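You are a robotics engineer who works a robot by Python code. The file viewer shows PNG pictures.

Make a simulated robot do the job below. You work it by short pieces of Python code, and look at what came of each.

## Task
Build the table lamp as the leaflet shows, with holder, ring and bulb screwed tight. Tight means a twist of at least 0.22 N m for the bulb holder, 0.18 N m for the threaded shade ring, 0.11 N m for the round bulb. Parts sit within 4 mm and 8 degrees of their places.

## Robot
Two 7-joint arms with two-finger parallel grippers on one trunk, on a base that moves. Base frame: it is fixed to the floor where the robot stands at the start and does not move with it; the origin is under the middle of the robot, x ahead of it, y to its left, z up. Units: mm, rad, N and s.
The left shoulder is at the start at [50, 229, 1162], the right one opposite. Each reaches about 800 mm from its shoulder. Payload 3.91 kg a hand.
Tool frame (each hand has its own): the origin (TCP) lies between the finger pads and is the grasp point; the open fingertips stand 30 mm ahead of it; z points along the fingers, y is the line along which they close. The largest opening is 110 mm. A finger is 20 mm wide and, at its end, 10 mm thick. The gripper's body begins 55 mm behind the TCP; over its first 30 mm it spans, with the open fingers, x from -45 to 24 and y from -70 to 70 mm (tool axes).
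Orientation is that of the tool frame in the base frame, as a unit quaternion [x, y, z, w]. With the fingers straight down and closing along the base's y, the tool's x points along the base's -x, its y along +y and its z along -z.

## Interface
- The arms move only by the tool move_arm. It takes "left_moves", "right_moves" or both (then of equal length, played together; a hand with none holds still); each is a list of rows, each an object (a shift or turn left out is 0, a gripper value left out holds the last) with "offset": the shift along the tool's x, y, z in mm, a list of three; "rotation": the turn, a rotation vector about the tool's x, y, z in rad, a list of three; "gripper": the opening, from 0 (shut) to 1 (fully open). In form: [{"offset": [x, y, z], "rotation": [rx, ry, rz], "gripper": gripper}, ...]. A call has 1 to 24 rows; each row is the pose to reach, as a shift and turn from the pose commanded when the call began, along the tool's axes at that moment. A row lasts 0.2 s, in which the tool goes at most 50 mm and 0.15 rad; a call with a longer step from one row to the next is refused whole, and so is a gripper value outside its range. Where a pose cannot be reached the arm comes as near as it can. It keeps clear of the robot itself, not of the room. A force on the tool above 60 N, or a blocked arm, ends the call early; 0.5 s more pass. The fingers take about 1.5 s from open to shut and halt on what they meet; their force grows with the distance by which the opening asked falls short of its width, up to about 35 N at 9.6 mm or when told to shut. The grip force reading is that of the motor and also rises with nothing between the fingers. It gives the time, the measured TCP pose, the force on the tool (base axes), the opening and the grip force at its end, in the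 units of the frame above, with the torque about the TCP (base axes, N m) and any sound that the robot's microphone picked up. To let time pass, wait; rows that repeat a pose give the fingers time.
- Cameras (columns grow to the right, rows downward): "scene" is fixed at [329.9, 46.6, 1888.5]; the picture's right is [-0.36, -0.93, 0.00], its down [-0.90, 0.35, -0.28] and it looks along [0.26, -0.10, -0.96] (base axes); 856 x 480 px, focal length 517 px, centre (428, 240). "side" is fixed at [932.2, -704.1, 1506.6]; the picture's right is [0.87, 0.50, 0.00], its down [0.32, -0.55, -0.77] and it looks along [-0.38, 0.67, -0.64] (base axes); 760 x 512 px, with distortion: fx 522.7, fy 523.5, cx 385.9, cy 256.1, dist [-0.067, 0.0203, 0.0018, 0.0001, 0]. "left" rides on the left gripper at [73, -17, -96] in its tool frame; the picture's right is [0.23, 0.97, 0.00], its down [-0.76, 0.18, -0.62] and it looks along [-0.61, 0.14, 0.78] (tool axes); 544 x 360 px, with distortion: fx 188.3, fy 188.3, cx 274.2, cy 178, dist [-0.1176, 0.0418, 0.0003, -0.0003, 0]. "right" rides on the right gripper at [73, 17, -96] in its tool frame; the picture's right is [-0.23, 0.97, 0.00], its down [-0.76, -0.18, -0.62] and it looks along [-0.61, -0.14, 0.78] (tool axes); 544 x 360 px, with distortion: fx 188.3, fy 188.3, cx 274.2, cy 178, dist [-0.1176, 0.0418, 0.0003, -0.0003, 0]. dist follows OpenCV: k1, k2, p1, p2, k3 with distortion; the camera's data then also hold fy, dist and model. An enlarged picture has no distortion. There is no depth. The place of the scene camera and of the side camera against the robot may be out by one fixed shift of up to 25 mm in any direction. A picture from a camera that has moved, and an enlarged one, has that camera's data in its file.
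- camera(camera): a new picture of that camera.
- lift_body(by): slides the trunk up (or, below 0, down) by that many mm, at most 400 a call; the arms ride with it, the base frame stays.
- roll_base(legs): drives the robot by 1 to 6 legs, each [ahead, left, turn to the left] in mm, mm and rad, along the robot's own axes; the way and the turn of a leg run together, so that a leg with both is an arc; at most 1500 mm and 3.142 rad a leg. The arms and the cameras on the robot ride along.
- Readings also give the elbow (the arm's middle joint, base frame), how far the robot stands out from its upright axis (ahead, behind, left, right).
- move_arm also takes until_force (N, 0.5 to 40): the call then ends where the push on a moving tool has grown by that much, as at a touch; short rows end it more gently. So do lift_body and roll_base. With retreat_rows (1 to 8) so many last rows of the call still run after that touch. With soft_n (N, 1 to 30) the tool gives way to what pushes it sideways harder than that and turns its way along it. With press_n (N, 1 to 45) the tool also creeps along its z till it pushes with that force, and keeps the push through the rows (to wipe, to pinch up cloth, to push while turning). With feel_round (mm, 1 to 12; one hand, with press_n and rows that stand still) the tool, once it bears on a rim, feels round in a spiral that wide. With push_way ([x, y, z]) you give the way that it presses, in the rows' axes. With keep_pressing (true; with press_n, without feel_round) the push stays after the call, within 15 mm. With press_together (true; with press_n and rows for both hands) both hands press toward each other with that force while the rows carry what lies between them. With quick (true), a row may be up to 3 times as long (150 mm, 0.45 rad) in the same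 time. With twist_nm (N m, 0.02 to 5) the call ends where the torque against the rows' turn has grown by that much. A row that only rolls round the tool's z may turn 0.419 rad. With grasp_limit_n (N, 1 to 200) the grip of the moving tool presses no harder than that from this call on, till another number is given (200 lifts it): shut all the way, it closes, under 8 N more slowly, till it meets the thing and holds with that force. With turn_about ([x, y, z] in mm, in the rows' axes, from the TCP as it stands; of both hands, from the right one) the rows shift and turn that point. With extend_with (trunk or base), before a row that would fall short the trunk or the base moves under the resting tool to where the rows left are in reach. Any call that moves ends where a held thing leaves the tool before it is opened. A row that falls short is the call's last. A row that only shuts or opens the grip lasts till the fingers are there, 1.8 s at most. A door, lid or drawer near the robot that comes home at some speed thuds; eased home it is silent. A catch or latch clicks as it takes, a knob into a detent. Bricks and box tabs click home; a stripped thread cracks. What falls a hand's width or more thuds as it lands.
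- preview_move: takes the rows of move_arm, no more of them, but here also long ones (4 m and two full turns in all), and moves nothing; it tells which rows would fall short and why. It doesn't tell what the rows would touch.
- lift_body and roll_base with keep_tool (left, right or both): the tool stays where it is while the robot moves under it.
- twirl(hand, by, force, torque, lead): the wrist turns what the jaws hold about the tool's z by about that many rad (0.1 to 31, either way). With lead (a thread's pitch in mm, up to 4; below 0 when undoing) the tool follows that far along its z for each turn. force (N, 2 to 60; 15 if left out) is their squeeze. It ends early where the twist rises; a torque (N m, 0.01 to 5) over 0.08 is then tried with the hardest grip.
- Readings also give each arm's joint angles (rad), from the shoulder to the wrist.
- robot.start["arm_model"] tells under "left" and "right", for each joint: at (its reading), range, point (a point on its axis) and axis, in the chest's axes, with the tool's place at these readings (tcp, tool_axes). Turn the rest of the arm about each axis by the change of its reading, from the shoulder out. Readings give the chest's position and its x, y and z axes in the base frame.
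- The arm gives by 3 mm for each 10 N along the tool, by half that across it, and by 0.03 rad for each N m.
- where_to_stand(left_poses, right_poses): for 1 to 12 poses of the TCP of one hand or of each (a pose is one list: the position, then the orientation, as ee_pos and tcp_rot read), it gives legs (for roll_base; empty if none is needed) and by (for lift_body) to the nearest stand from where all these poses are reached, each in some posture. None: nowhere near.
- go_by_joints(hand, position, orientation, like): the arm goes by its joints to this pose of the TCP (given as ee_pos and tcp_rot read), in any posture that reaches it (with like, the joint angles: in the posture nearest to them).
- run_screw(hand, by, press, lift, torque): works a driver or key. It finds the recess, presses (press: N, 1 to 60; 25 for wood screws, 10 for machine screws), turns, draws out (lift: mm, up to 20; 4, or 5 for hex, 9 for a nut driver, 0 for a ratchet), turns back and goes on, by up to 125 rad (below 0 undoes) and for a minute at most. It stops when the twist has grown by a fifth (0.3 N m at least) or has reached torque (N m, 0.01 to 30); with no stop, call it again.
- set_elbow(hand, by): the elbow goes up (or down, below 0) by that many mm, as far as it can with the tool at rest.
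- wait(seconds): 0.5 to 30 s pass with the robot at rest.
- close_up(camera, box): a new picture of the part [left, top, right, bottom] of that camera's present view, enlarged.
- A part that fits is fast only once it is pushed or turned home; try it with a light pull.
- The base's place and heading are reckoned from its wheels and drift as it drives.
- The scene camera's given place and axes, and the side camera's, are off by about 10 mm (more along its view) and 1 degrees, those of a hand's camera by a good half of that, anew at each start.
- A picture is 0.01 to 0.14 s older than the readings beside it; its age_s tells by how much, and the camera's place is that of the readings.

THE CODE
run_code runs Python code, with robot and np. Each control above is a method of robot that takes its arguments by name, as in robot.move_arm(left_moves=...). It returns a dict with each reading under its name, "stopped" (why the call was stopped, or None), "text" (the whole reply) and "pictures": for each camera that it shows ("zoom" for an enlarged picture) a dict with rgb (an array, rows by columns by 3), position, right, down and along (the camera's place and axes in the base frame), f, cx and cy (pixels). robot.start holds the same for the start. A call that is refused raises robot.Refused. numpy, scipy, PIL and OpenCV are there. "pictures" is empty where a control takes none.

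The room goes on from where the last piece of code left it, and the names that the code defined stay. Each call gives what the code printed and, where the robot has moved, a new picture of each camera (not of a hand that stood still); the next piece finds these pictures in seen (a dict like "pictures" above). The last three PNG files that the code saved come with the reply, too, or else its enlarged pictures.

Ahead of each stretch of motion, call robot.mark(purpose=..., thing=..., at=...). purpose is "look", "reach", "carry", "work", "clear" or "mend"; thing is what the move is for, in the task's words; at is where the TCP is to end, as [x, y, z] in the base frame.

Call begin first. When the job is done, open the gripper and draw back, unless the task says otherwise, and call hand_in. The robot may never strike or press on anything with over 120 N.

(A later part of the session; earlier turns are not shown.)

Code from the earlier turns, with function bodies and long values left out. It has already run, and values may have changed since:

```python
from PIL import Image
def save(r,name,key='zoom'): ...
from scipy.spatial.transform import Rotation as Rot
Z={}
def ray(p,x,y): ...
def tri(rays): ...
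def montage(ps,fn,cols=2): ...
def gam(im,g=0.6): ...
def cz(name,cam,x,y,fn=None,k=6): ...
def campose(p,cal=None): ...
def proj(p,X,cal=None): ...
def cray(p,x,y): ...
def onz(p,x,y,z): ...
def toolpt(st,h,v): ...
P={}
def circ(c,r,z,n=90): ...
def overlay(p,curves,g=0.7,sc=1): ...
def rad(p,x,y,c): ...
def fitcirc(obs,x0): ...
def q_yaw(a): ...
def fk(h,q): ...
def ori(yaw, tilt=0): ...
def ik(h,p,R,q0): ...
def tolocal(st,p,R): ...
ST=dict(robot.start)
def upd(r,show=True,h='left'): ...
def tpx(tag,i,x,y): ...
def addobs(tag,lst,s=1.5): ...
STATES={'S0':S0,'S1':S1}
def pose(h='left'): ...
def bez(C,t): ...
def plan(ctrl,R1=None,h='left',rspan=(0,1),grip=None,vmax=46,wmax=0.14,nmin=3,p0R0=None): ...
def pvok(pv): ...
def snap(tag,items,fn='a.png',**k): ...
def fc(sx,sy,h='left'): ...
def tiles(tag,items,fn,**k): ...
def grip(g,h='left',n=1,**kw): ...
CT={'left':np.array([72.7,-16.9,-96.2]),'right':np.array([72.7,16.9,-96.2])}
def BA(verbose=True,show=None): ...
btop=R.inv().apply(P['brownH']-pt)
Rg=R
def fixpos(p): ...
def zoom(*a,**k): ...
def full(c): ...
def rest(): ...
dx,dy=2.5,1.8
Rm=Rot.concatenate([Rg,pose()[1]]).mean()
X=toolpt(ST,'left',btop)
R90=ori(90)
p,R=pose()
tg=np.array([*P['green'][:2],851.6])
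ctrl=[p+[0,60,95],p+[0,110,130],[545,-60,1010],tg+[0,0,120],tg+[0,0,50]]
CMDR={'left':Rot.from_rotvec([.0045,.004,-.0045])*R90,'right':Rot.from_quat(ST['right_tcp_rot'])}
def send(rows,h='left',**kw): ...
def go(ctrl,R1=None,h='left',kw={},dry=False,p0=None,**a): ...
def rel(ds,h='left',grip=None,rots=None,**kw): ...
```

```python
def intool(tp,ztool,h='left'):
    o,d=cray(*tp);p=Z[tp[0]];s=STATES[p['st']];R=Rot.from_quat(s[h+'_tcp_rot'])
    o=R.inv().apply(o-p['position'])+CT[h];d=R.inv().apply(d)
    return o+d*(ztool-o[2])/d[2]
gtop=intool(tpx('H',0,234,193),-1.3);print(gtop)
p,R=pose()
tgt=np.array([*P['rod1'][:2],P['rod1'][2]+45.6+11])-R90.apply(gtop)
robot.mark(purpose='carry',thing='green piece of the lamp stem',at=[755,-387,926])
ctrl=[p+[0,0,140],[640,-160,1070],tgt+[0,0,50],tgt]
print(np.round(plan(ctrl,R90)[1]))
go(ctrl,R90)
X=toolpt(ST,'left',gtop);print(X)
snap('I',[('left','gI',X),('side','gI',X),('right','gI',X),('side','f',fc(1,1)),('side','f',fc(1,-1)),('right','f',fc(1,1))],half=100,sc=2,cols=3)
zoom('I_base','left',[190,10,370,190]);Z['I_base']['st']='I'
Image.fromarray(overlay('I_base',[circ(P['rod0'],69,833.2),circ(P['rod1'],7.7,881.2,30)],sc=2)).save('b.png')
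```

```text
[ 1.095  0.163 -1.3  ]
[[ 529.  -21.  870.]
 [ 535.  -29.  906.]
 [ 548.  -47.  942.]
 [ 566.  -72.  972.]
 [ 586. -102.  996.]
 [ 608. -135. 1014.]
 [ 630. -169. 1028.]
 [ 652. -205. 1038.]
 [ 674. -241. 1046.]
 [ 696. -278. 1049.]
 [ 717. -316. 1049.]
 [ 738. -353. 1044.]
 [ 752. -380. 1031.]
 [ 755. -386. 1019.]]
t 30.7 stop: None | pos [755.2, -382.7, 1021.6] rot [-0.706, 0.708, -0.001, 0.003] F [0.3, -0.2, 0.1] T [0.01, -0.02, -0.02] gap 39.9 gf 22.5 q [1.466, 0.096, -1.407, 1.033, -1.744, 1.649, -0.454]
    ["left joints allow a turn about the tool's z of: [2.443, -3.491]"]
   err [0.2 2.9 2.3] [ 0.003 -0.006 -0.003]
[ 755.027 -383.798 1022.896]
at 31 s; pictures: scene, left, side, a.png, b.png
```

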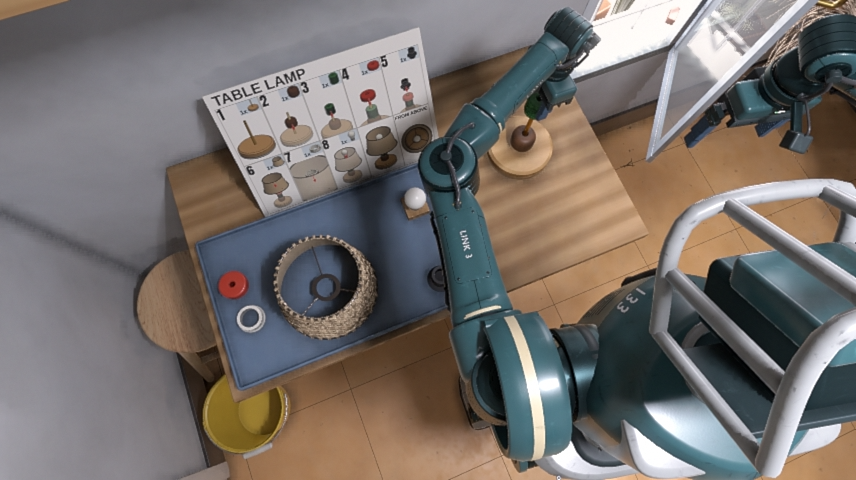

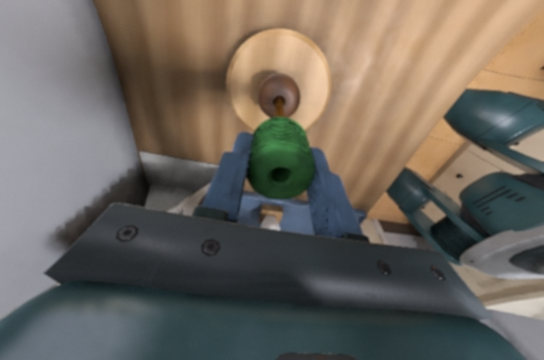

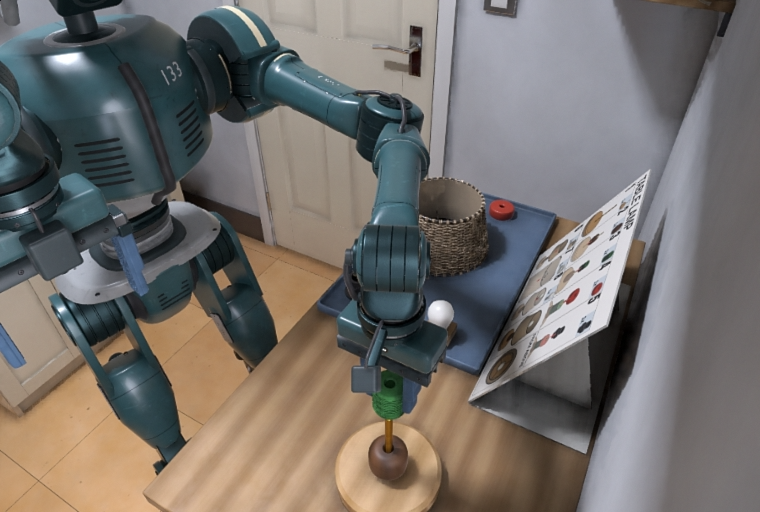

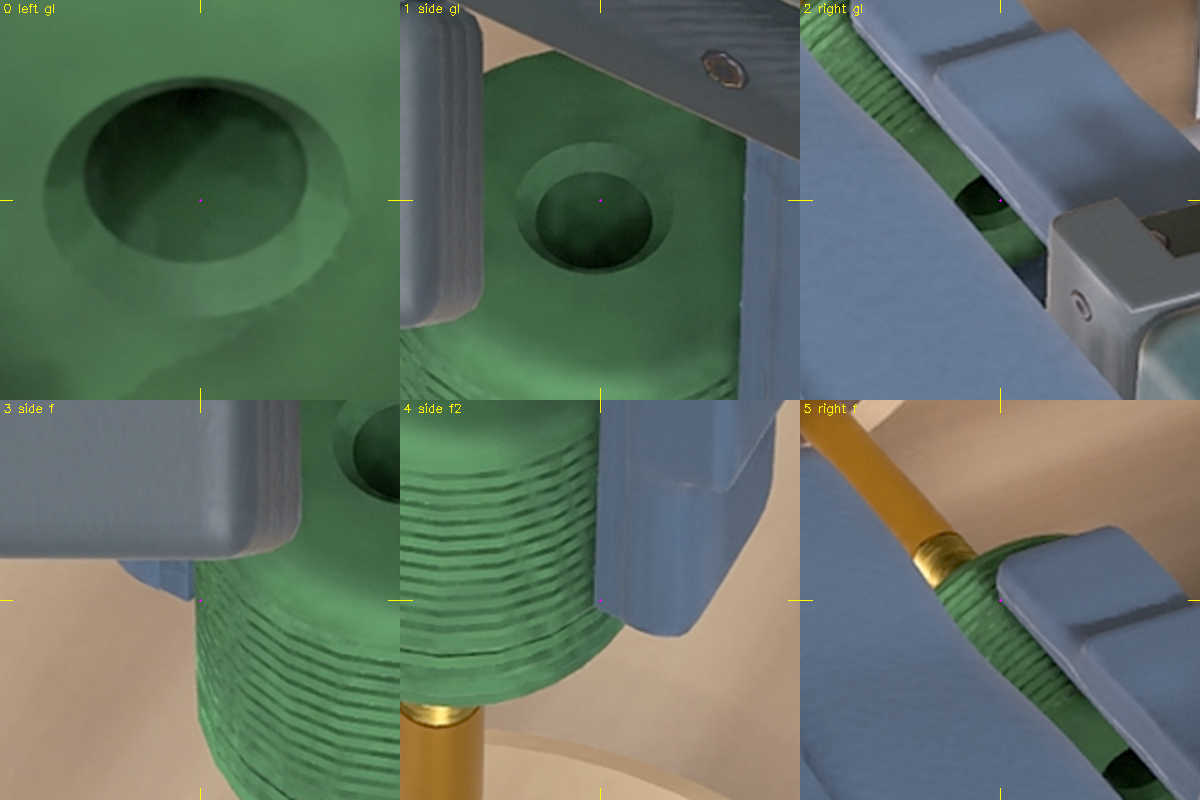

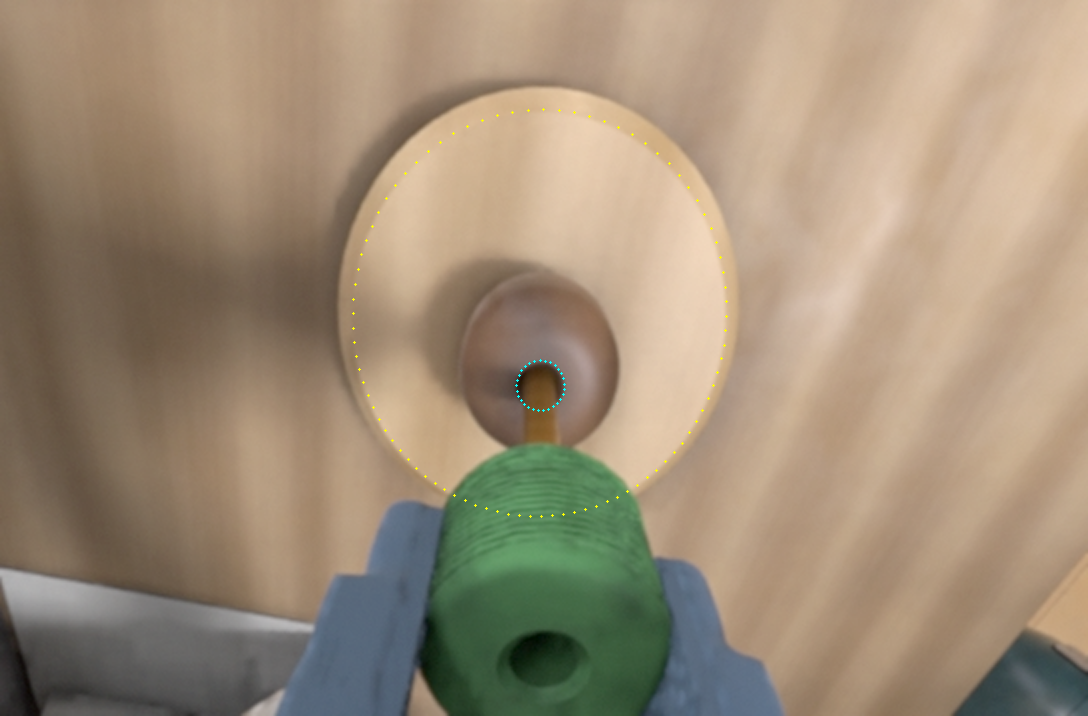

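```python
dx,dy=0.2,-2.1
rel([[dx,dy,-z] for z in (3,8,14,22,45,70,88,93,96,99)],until_force=5)
X=toolpt(ST,'left',gtop);print(X)
snap('J',[('left','rod1',P['rod1']),('side','g',X),('right','g',X),('scene','g',X)],half=200,sc=1,cols=2)
```

```text
t 32.2 stop: stopped in row 4 (left hand): the force on the tool changed by as much as was asked; the commanded pose now lies on the row's line, as far along as the tool got | pos [755.8, -386.9, 1006.5] rot [-0.706, 0.708, -0.001, 0.003] F [-0.4, 0.7, 0.1] T [0.04, 0.0, 0.04] gap 39.9 gf 22.6 q [1.443, 0.084, -1.419, 1.016, -1.756, 1.623, -0.459]
    ["left joints allow a turn about the tool's z of: [2.443, -3.491]", "stopped in row 4 (left hand): the force on the tool changed by as much as was asked; the commanded pose now lies on the row's line, as far along as the tool got"]
[ 755.627 -387.998 1007.796]
at 32 s; pictures: scene, left, side, a.png
```

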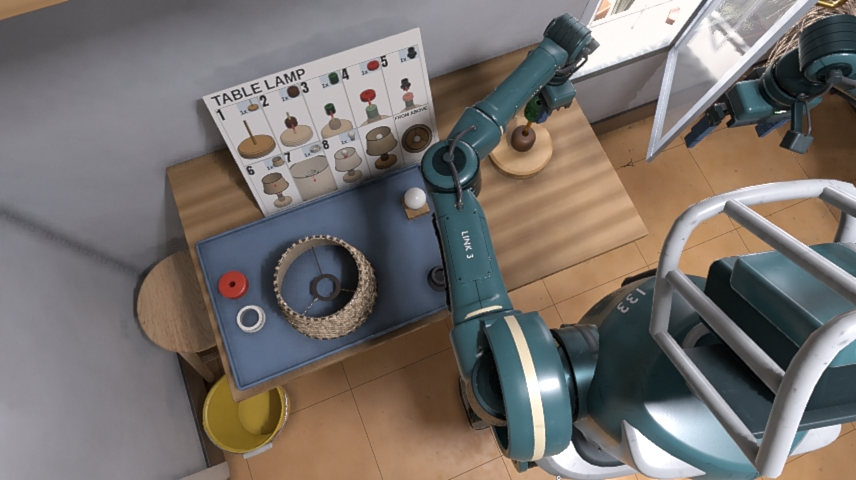

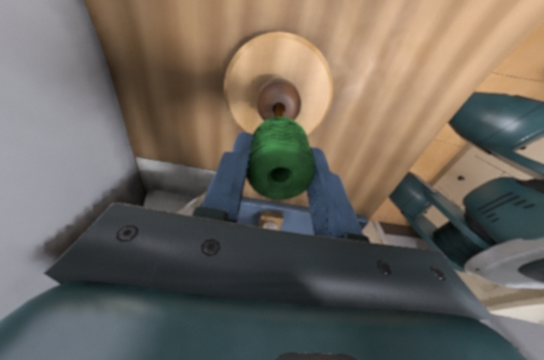

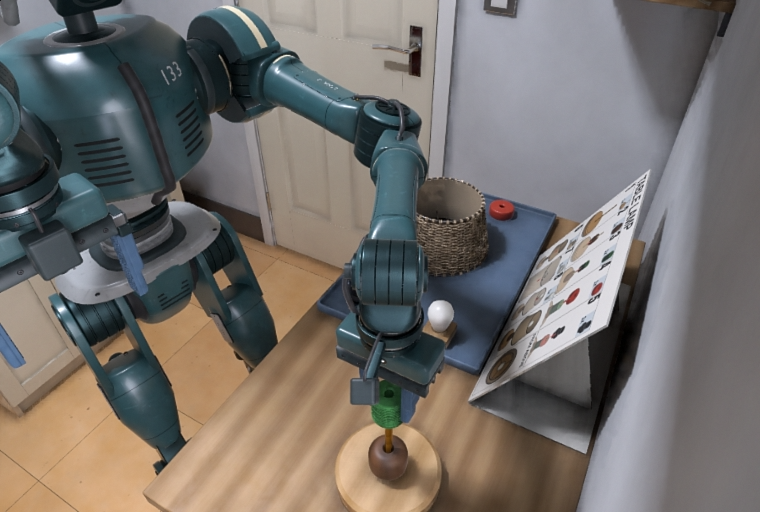

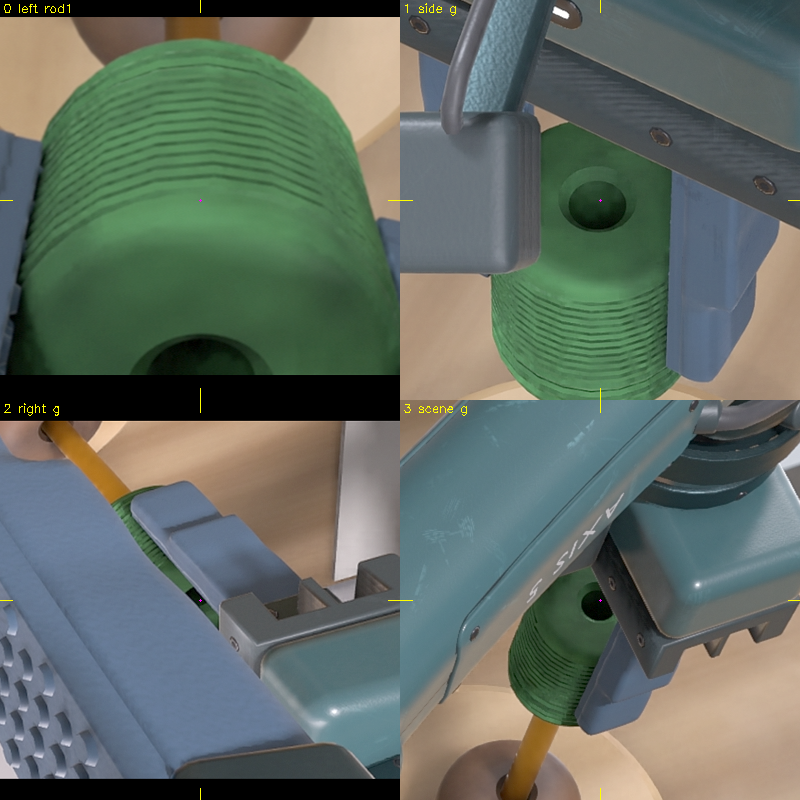

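```python
t,e=tri([cray(*tpx('J',1,597,200)),cray(*tpx('J',3,599,601))]);print(t,e)
dx,dy=P['rod1'][:2]-t[:2];print(dx,dy)
assert abs(dx)<2 and abs(dy)<2.5
rel([[dx,dy,0]]+[[dx,dy,-z] for z in (1.5,4,8,30,55,73,78,81,84)],until_force=6)
X=toolpt(ST,'left',gtop);print(X)
snap('J2',[('left','rod1',P['rod1']),('side','g',X),('right','g',X),('scene','g',X)],half=200,sc=1,cols=2)
```

```text
[ 755.228 -387.84  1007.47 ] [0.3188776598683087, 0.31887765986853867]
-0.36860246788285167 1.1046796109756087
t 34.0 stop: stopped in row 5 (left hand): the force on the tool changed by as much as was asked; the commanded pose now lies on the row's line, as far along as the tool got | pos [756.8, -385.2, 994.7] rot [-0.706, 0.708, -0.001, 0.002] F [-2.2, -0.3, -0.1] T [0.02, 0.06, -0.01] gap 39.9 gf 22.2 q [1.426, 0.086, -1.429, 1.011, -1.763, 1.604, -0.463]
    ["left joints allow a turn about the tool's z of: [2.443, -3.491]", "stopped in row 5 (left hand): the force on the tool changed by as much as was asked; the commanded pose now lies on the row's line, as far along as the tool got"]
[ 756.629 -386.297  995.998]
at 34 s; pictures: scene, left, side, a.png
```

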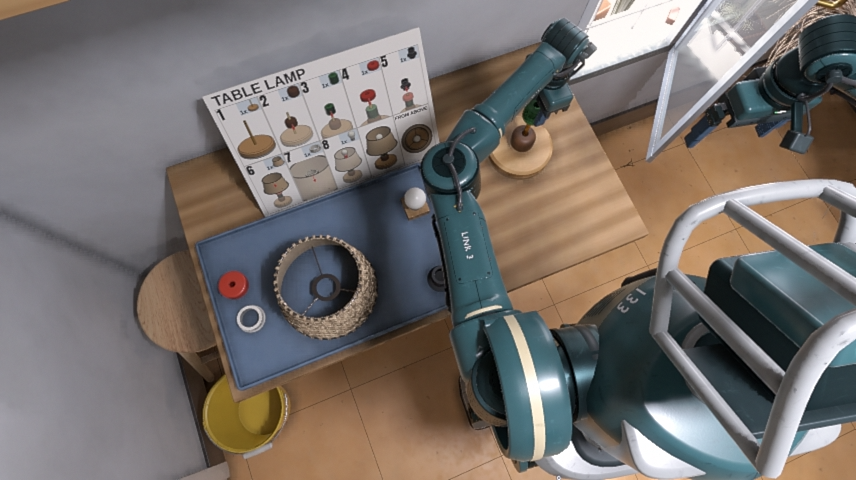

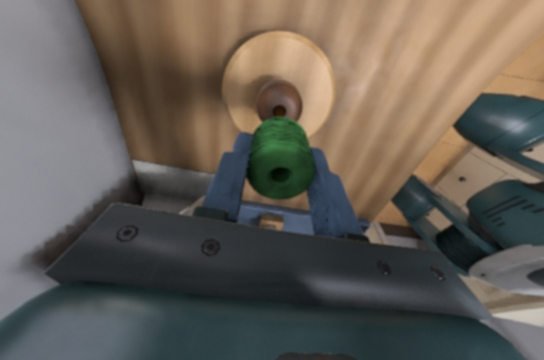

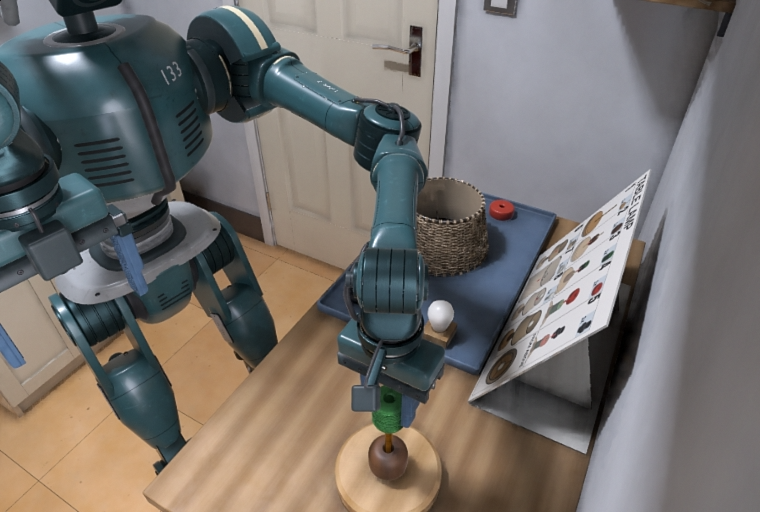

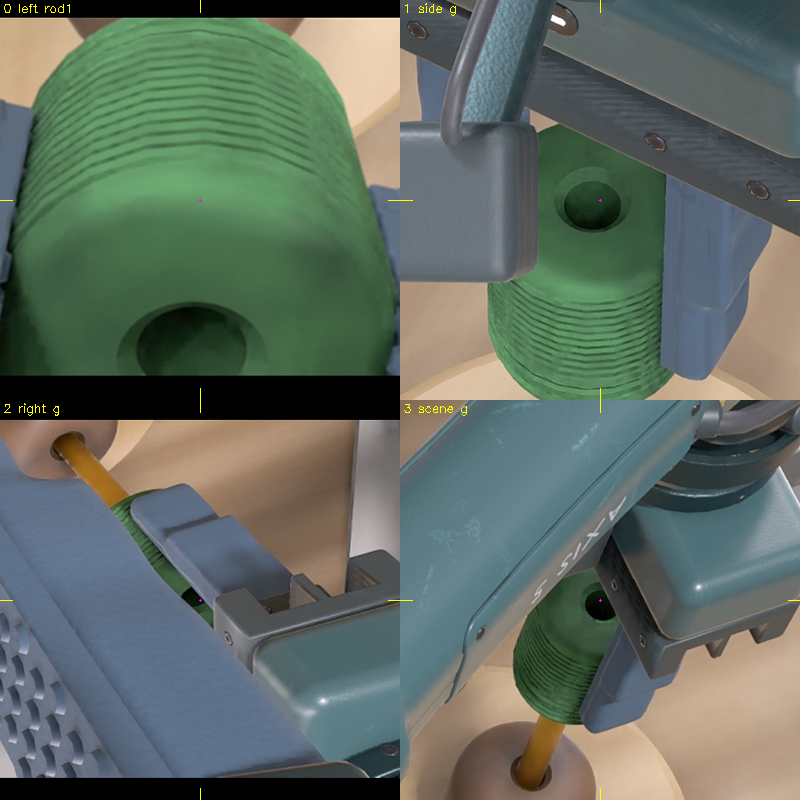

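```python
dx,dy=-0.8,0
rel([[dx,dy,-z] for z in (2,6,25,45,61,66,69,72)],until_force=8)
X=toolpt(ST,'left',gtop);print(X)
snap('J3',[('left','rod1',P['rod1']),('side','g',X),('right','g',X),('scene','g',X)],half=200,sc=1,cols=2)
```

```text
t 38.1 stop: stopped in row 8 (left hand): the force on the tool changed by as much as was asked; the commanded pose now lies on the row's line, as far along as the tool got | pos [755.0, -384.6, 926.5] rot [-0.706, 0.708, -0.001, 0.002] F [0.5, 0.0, 0.8] T [0.02, 0.01, 0.0] gap 39.9 gf 22.8 q [1.325, 0.07, -1.484, 0.956, -1.815, 1.485, -0.489]
    ["left joints allow a turn about the tool's z of: [2.443, -3.491]", "stopped in row 8 (left hand): the force on the tool changed by as much as was asked; the commanded pose now lies on the row's line, as far along as the tool got"]
[ 754.829 -385.697  927.798]
at 38 s; pictures: scene, left, side, a.png
```

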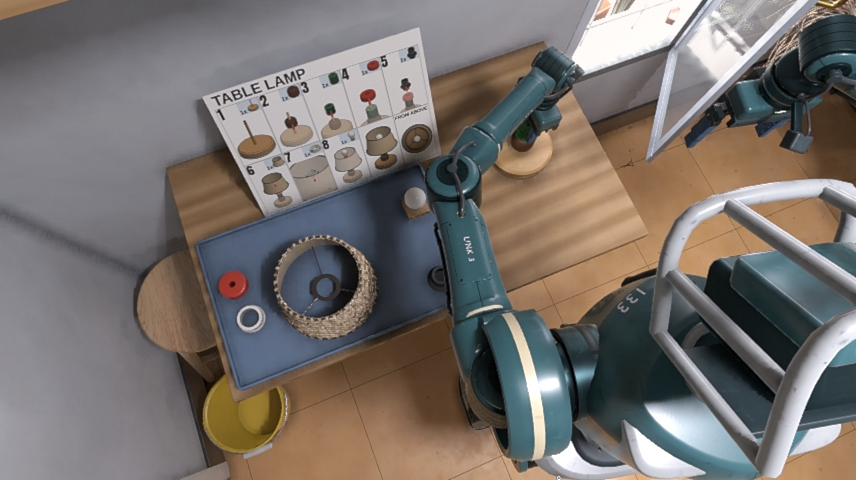

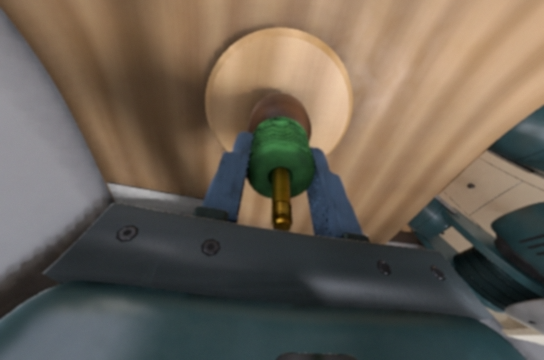

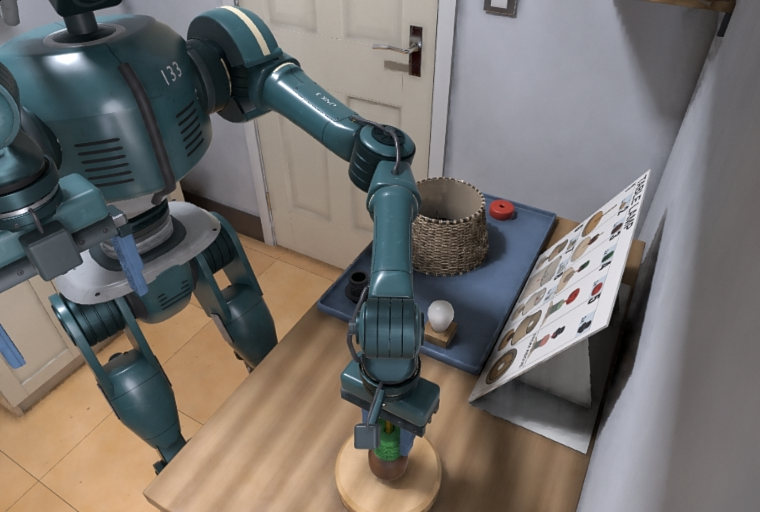

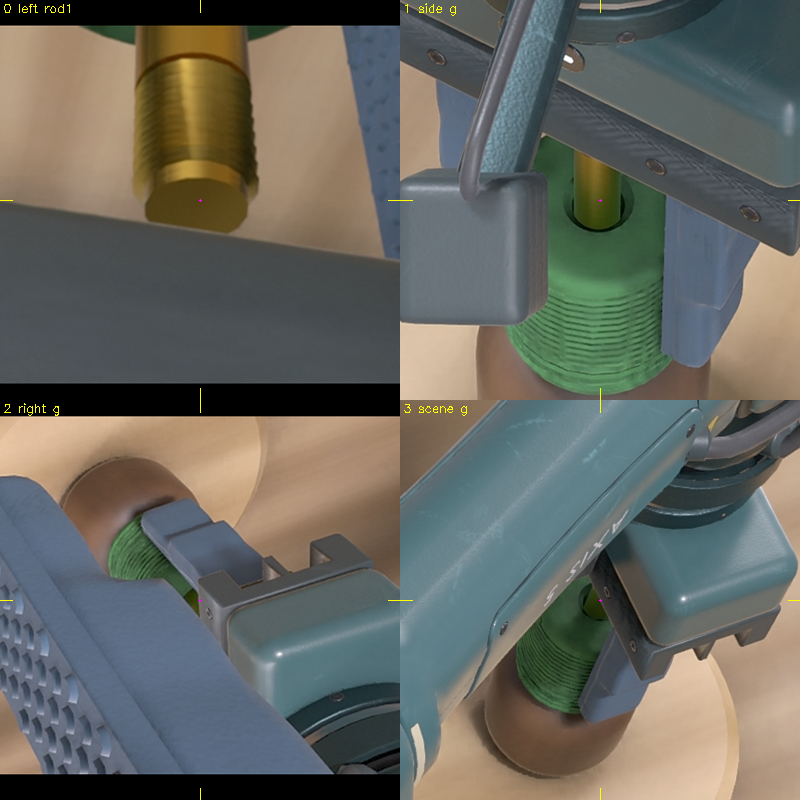

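```python
p,R=pose();tr=np.array([*P['red'][:2],842.]);R68=ori(68)
robot.mark(purpose='clear',thing='green piece of the lamp stem',at=(p+[0,20,80]).round().tolist())
grip(56/110)
robot.mark(purpose='reach',thing='red piece of the lamp stem',at=tr.round().tolist())
ctrl=[p+[0,0,150],[720,-100,1030],[690,250,1040],tr+[0,0,200],tr+[0,0,48]]
print(np.round(plan(ctrl,R68,rspan=(.2,.85),vmax=49)[1]))
go(ctrl,R68,rspan=(.2,.85),grip=72/110,vmax=49)
snap('K',[('left','red',P['red']),('side','red',P['red']),('side','f',fc(1,1)),('side','f',fc(1,-1)),('side','rod1',P['rod1']),('right','rod1',P['rod1']),('scene','rod1',P['rod1']),('side','gtop',np.array([*P['rod1'][:2],927]))])
```

```text
t 38.7 stop: None | pos [755.5, -384.7, 926.3] rot [-0.706, 0.708, -0.001, 0.002] F [0.2, -0.1, 0.3] T [-0.02, -0.03, 0.0] gap 56.1 gf 0.1 q [1.321, 0.068, -1.484, 0.955, -1.817, 1.484, -0.49]
    ['left_mean force: [0.08, -0.24, 0.1]', 'right_mean force: [0.16, -0.07, 0.07]', "left joints allow a turn about the tool's z of: [2.443, -3.491]"]
[[ 755. -383.  946.]
 [ 753. -362.  981.]
 [ 748. -322. 1005.]
 [ 743. -277. 1019.]
 [ 737. -230. 1027.]
 [ 732. -183. 1031.]
 [ 727. -136. 1034.]
 [ 722.  -88. 1036.]
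 [ 717.  -41. 1036.]
 [ 711.    6. 1035.]
 [ 706.   54. 1034.]
 [ 701.  101. 1031.]
 [ 695.  148. 1027.]
 [ 689.  195. 1019.]
 [ 684.  240. 1007.]
 [ 678.  280.  983.]
 [ 674.  303.  942.]
 [ 673.  307.  905.]
 [ 673.  307.  890.]]
t 42.9 stop: None | pos [671.8, 305.2, 888.6] rot [-0.558, 0.83, -0.001, 0.001] F [-0.4, -0.5, 0.4] T [0.0, 0.04, 0.01] gap 71.8 gf 0.0 q [0.995, 1.459, -1.433, 1.052, -1.4, 1.161, -2.206]
    ["left joints allow a turn about the tool's z of: [0.698, -5.061]"]
   err [-1.1 -2.2 -1.4] [-0.001 -0.003 -0.003]
at 43 s; pictures: scene, left, side, a.png
```

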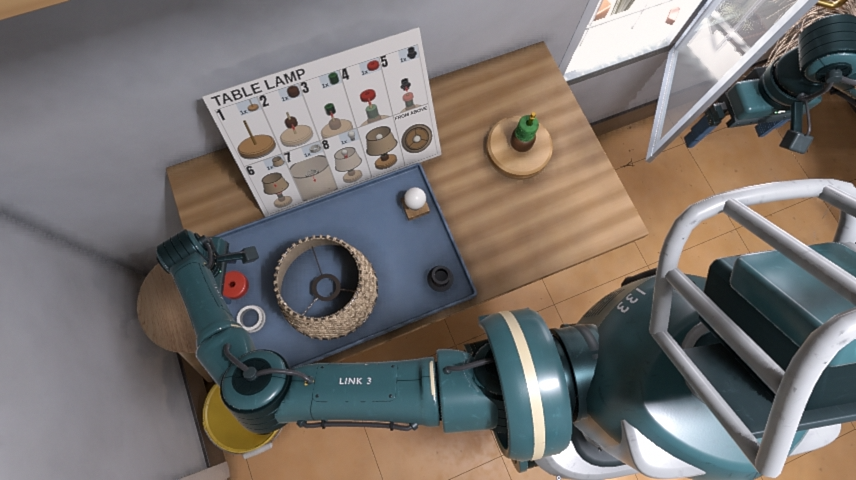

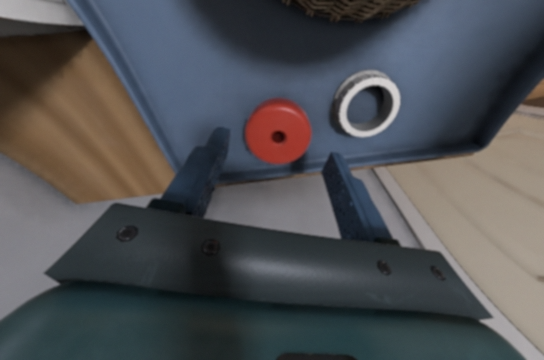

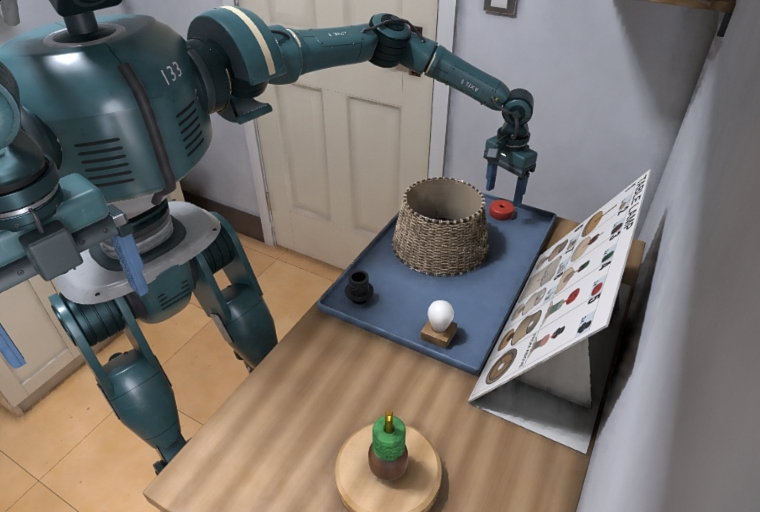

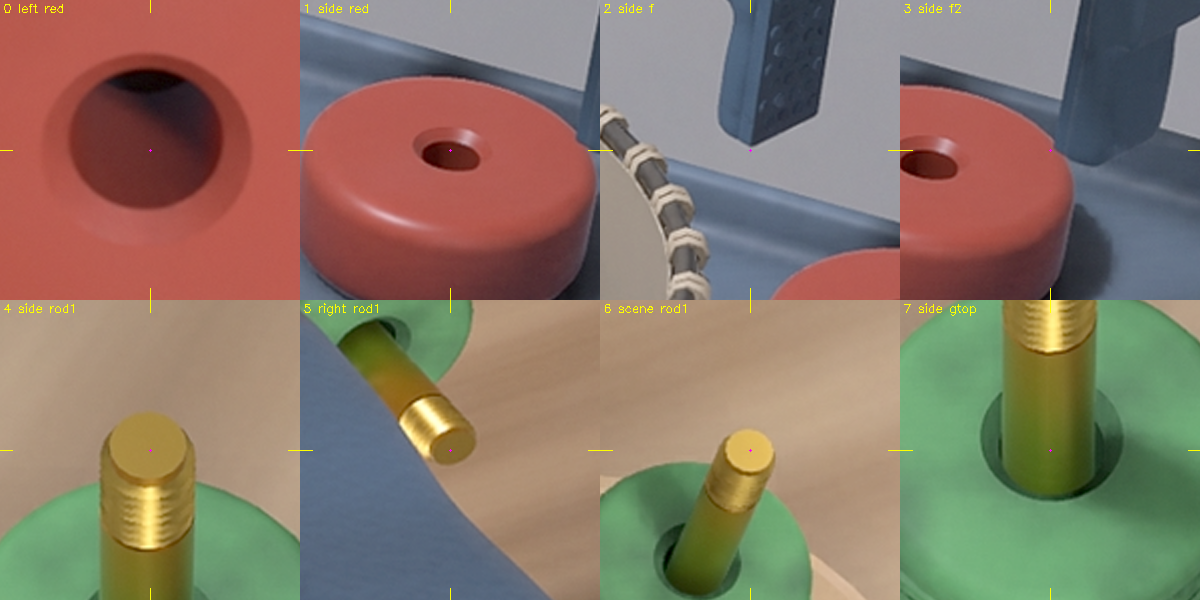

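```python
addobs('K',[(0,147,151,3)])
zoom('K_ring','left',[305,60,430,145]);Z['K_ring']['st']='K'
Image.fromarray(overlay('K_ring',[circ(P['ring'],19.5,P['ring'][2]),circ(P['ring'],25,P['ring'][2]),circ(P['ring'],27.5,808)],g=1,sc=2)).save('b.png')
go([tr+[0,0,32],tr],R68,p0=[672.2,306.1,889.2],vmax=24)
assert np.linalg.norm(ST['left_force'])<3
grip(0)
snap('L',[('left','rH',P['red']),('side','rH',P['red']),('side','f',fc(1,1)),('side','f',fc(1,-1))],half=100,cols=2)
```

```text
t 44.0 stop: None | pos [673.6, 307.4, 841.7] rot [-0.558, 0.83, -0.001, 0.001] F [-0.4, -0.3, -0.9] T [0.01, 0.01, 0.02] gap 71.8 gf 0.0 q [1.009, 1.363, -1.593, 0.923, -1.29, 1.047, -2.274]
    ["left joints allow a turn about the tool's z of: [0.698, -5.236]"]
   err [ 0.7 -0.  -0.3] [-0.001 -0.003 -0.003]
t 45.5 stop: None | pos [673.5, 307.4, 841.9] rot [-0.557, 0.83, 0.0, 0.002] F [0.9, -0.1, 0.6] T [-0.03, -0.04, 0.0] gap 56.5 gf 20.7 q [1.009, 1.365, -1.592, 0.923, -1.292, 1.047, -2.274]
    ['left_mean force: [0.06, 0.25, 0.29]', 'right_mean force: [0.24, 0.06, -0.04]', "left joints allow a turn about the tool's z of: [0.698, -5.236]"]
at 46 s; pictures: scene, left, side, b.png, a.png
```

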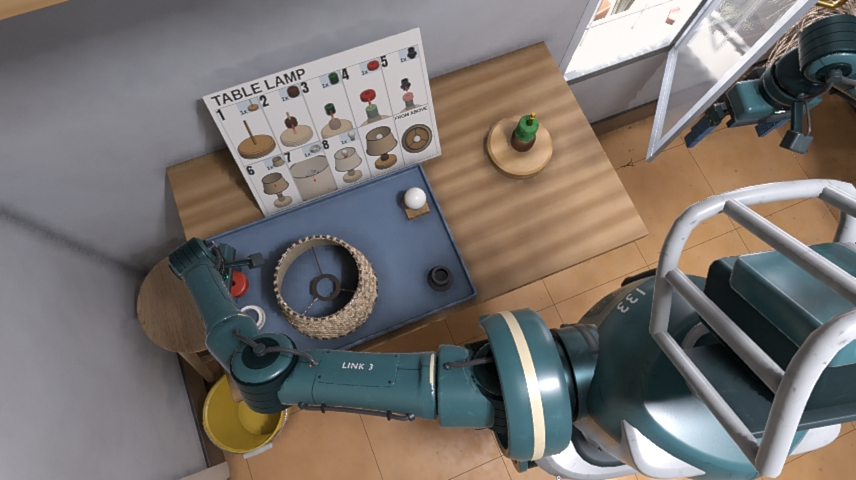

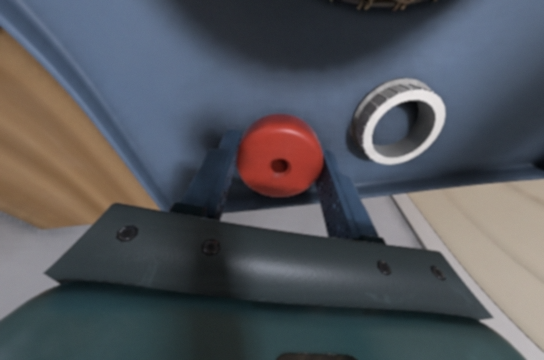

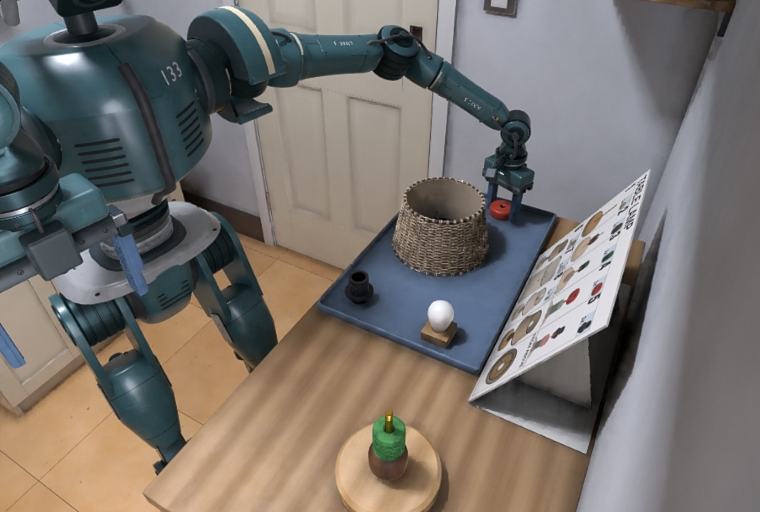

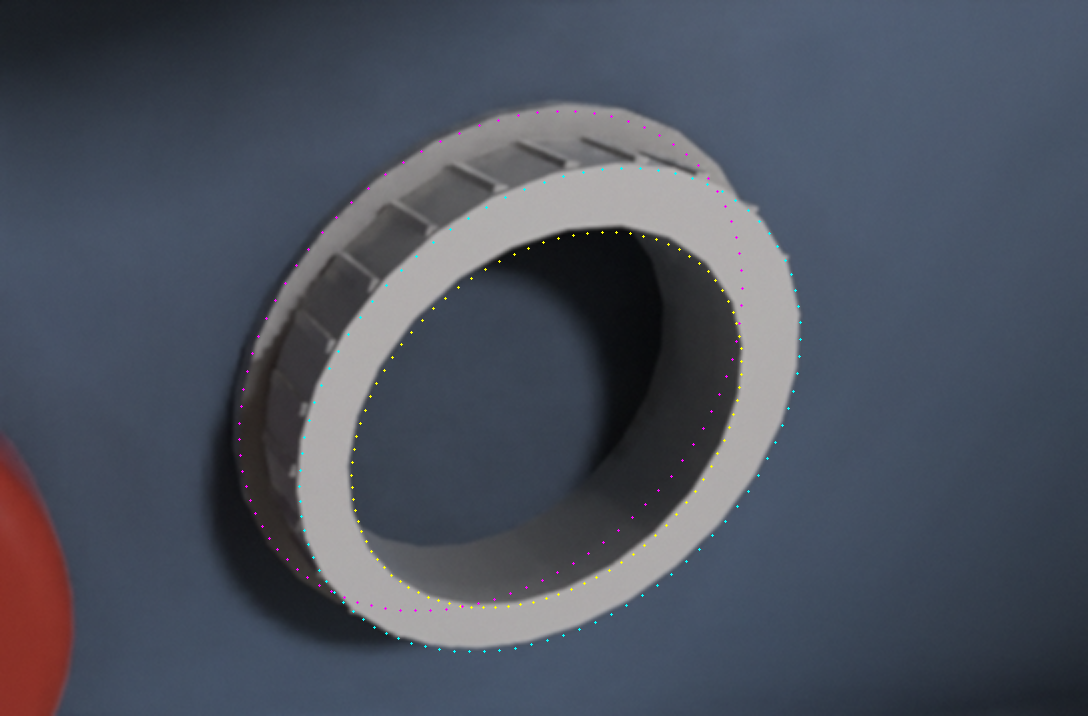

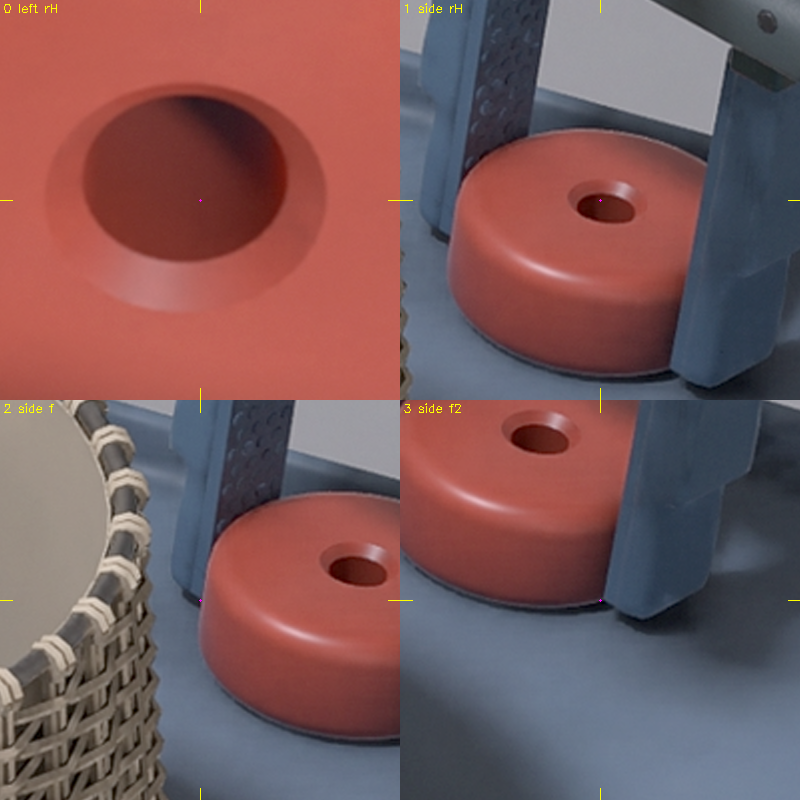

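```python
rtop=intool(tpx('L',0,186,197),9.5);print(rtop)
p,R=pose()
tgt=np.array([*P['rod1'][:2],P['rod1'][2]+24.2+11])-R90.apply(rtop)
robot.mark(purpose='carry',thing='red piece of the lamp stem',at=[755,-387,961])
ctrl=[p+[0,0,250],[700,240,1040],[740,-200,1035],tgt+[0,0,55],tgt]
print(np.round(plan(ctrl,R90,vmax=49)[1]),tgt)
go(ctrl,R90,vmax=49,rspan=(.2,.85))
X=toolpt(ST,'left',rtop);print(X)
snap('M',[('left','r',X),('side','r',X),('scene','r',X),('side','f',fc(1,1)),('side','f',fc(1,-1)),('right','f',fc(1,1))],half=100,sc=2,cols=3)
```

```text
[ 0.559 -0.275  9.5  ]
[[ 674.  307.  862.]
 [ 674.  305.  903.]
 [ 677.  295.  950.]
 [ 682.  269.  991.]
 [ 688.  229. 1016.]
 [ 695.  183. 1029.]
 [ 701.  135. 1036.]
 [ 707.   87. 1040.]
 [ 713.   39. 1042.]
 [ 718.   -9. 1043.]
 [ 724.  -57. 1044.]
 [ 729. -105. 1044.]
 [ 733. -153. 1044.]
 [ 738. -201. 1043.]
 [ 743. -249. 1042.]
 [ 747. -297. 1040.]
 [ 751. -345. 1035.]
 [ 754. -380. 1022.]
 [ 755. -386. 1009.]] [ 754.584 -386.176 1008.701]
t 49.7 stop: None | pos [755.6, -387.5, 1011.5] rot [0.708, -0.706, 0.0, 0.0] F [0.5, 0.2, -0.2] T [0.04, -0.02, -0.02] gap 56.5 gf 21.0 q [1.45, 0.084, -1.415, 1.019, -1.749, 1.632, -0.449]
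    ["left joints allow a turn about the tool's z of: [2.443, -3.491]"]
   err [ 1.  -1.3  2.8] [-0.    -0.     0.003]
[ 755.877 -388.058 1002.   ]
at 50 s; pictures: scene, left, side, a.png
```

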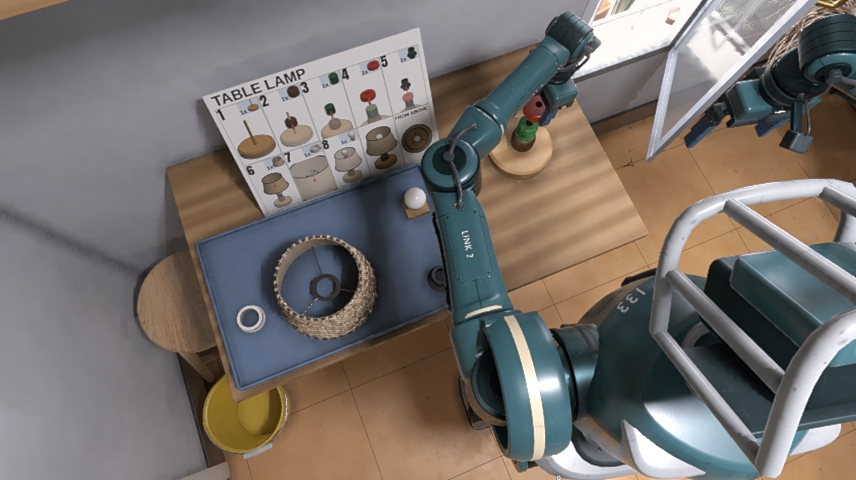

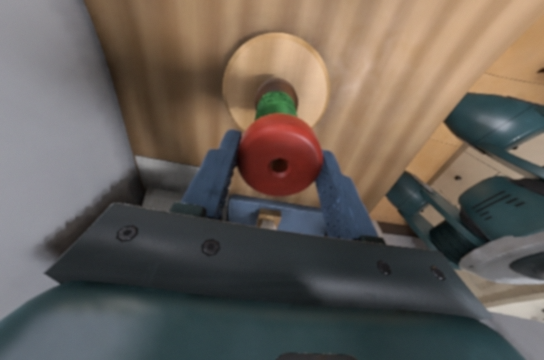

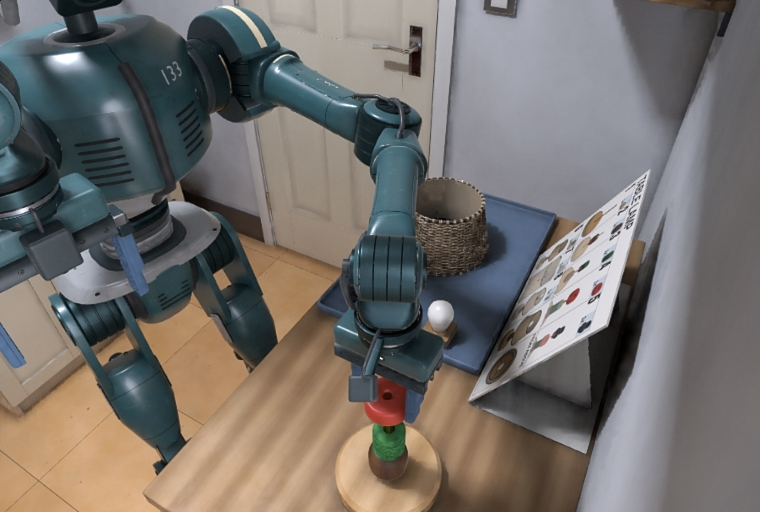

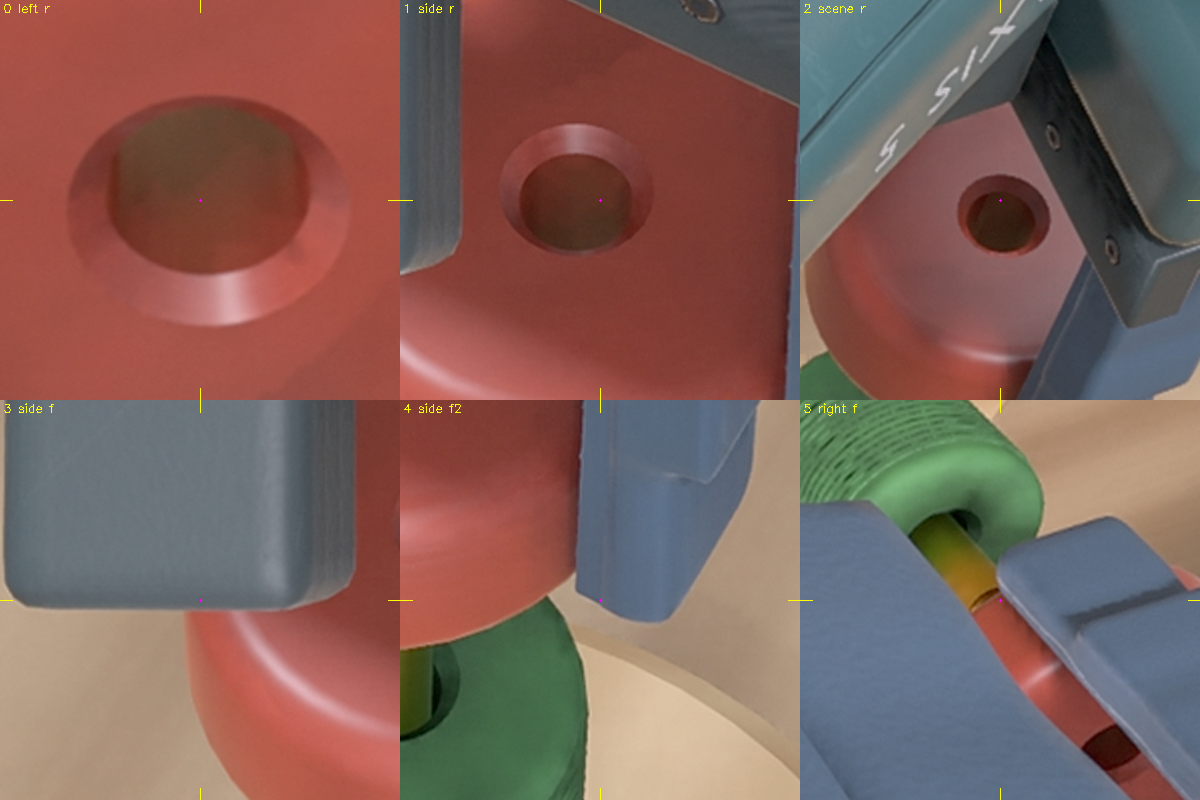

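```python
t,e=tri([cray(*tpx('M',1,576,189)),cray(*tpx('M',2,1003.5,215))]);print(t,e)
ROD,e=tri([cray(*tpx('K',4,148,446)),cray(*tpx('K',6,749.5,451))]);print(ROD,e)
print('cam-based',Z['M_left_r']['position_raw']+pose()[1].apply(rtop-CT['left']))
dx,dy=ROD[:2]-t[:2];print(dx,dy)
assert abs(dx)<3 and abs(dy)<3
rel([[dx,dy,-z] for z in (3,8,12,15,18,22,35,44,48,51,54)],until_force=8)
X=toolpt(ST,'left',rtop);print(X)
snap('N',[('left','rod1',P['rod1']),('side','g',X),('right','g',X),('scene','g',X)],half=200,sc=1,cols=2)
```

```text
[ 753.134 -387.695 1001.579] [0.16962322196088603, 0.16962322196088936]
[ 754.526 -386.478  964.21 ] [0.03848840345252692, 0.03848840345239887]
cam-based [ 753.971 -388.106 1001.5  ]
1.3913526194859287 1.2178094911977269
t 53.1 stop: stopped in row 11 (left hand): the force on the tool changed by as much as was asked; the commanded pose now lies on the row's line, as far along as the tool got | pos [754.6, -387.6, 960.8] rot [0.708, -0.706, -0.001, 0.001] F [-3.1, -1.9, 1.4] T [-0.01, 0.01, 0.02] gap 56.5 gf 20.7 q [1.375, 0.075, -1.456, 0.979, -1.785, 1.548, -0.476]
    ["left joints allow a turn about the tool's z of: [2.443, -3.491]", "stopped in row 11 (left hand): the force on the tool changed by as much as was asked; the commanded pose now lies on the row's line, as far along as the tool got"]
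[ 754.85  -388.158  951.299]
at 53 s; pictures: scene, left, side, a.png
```

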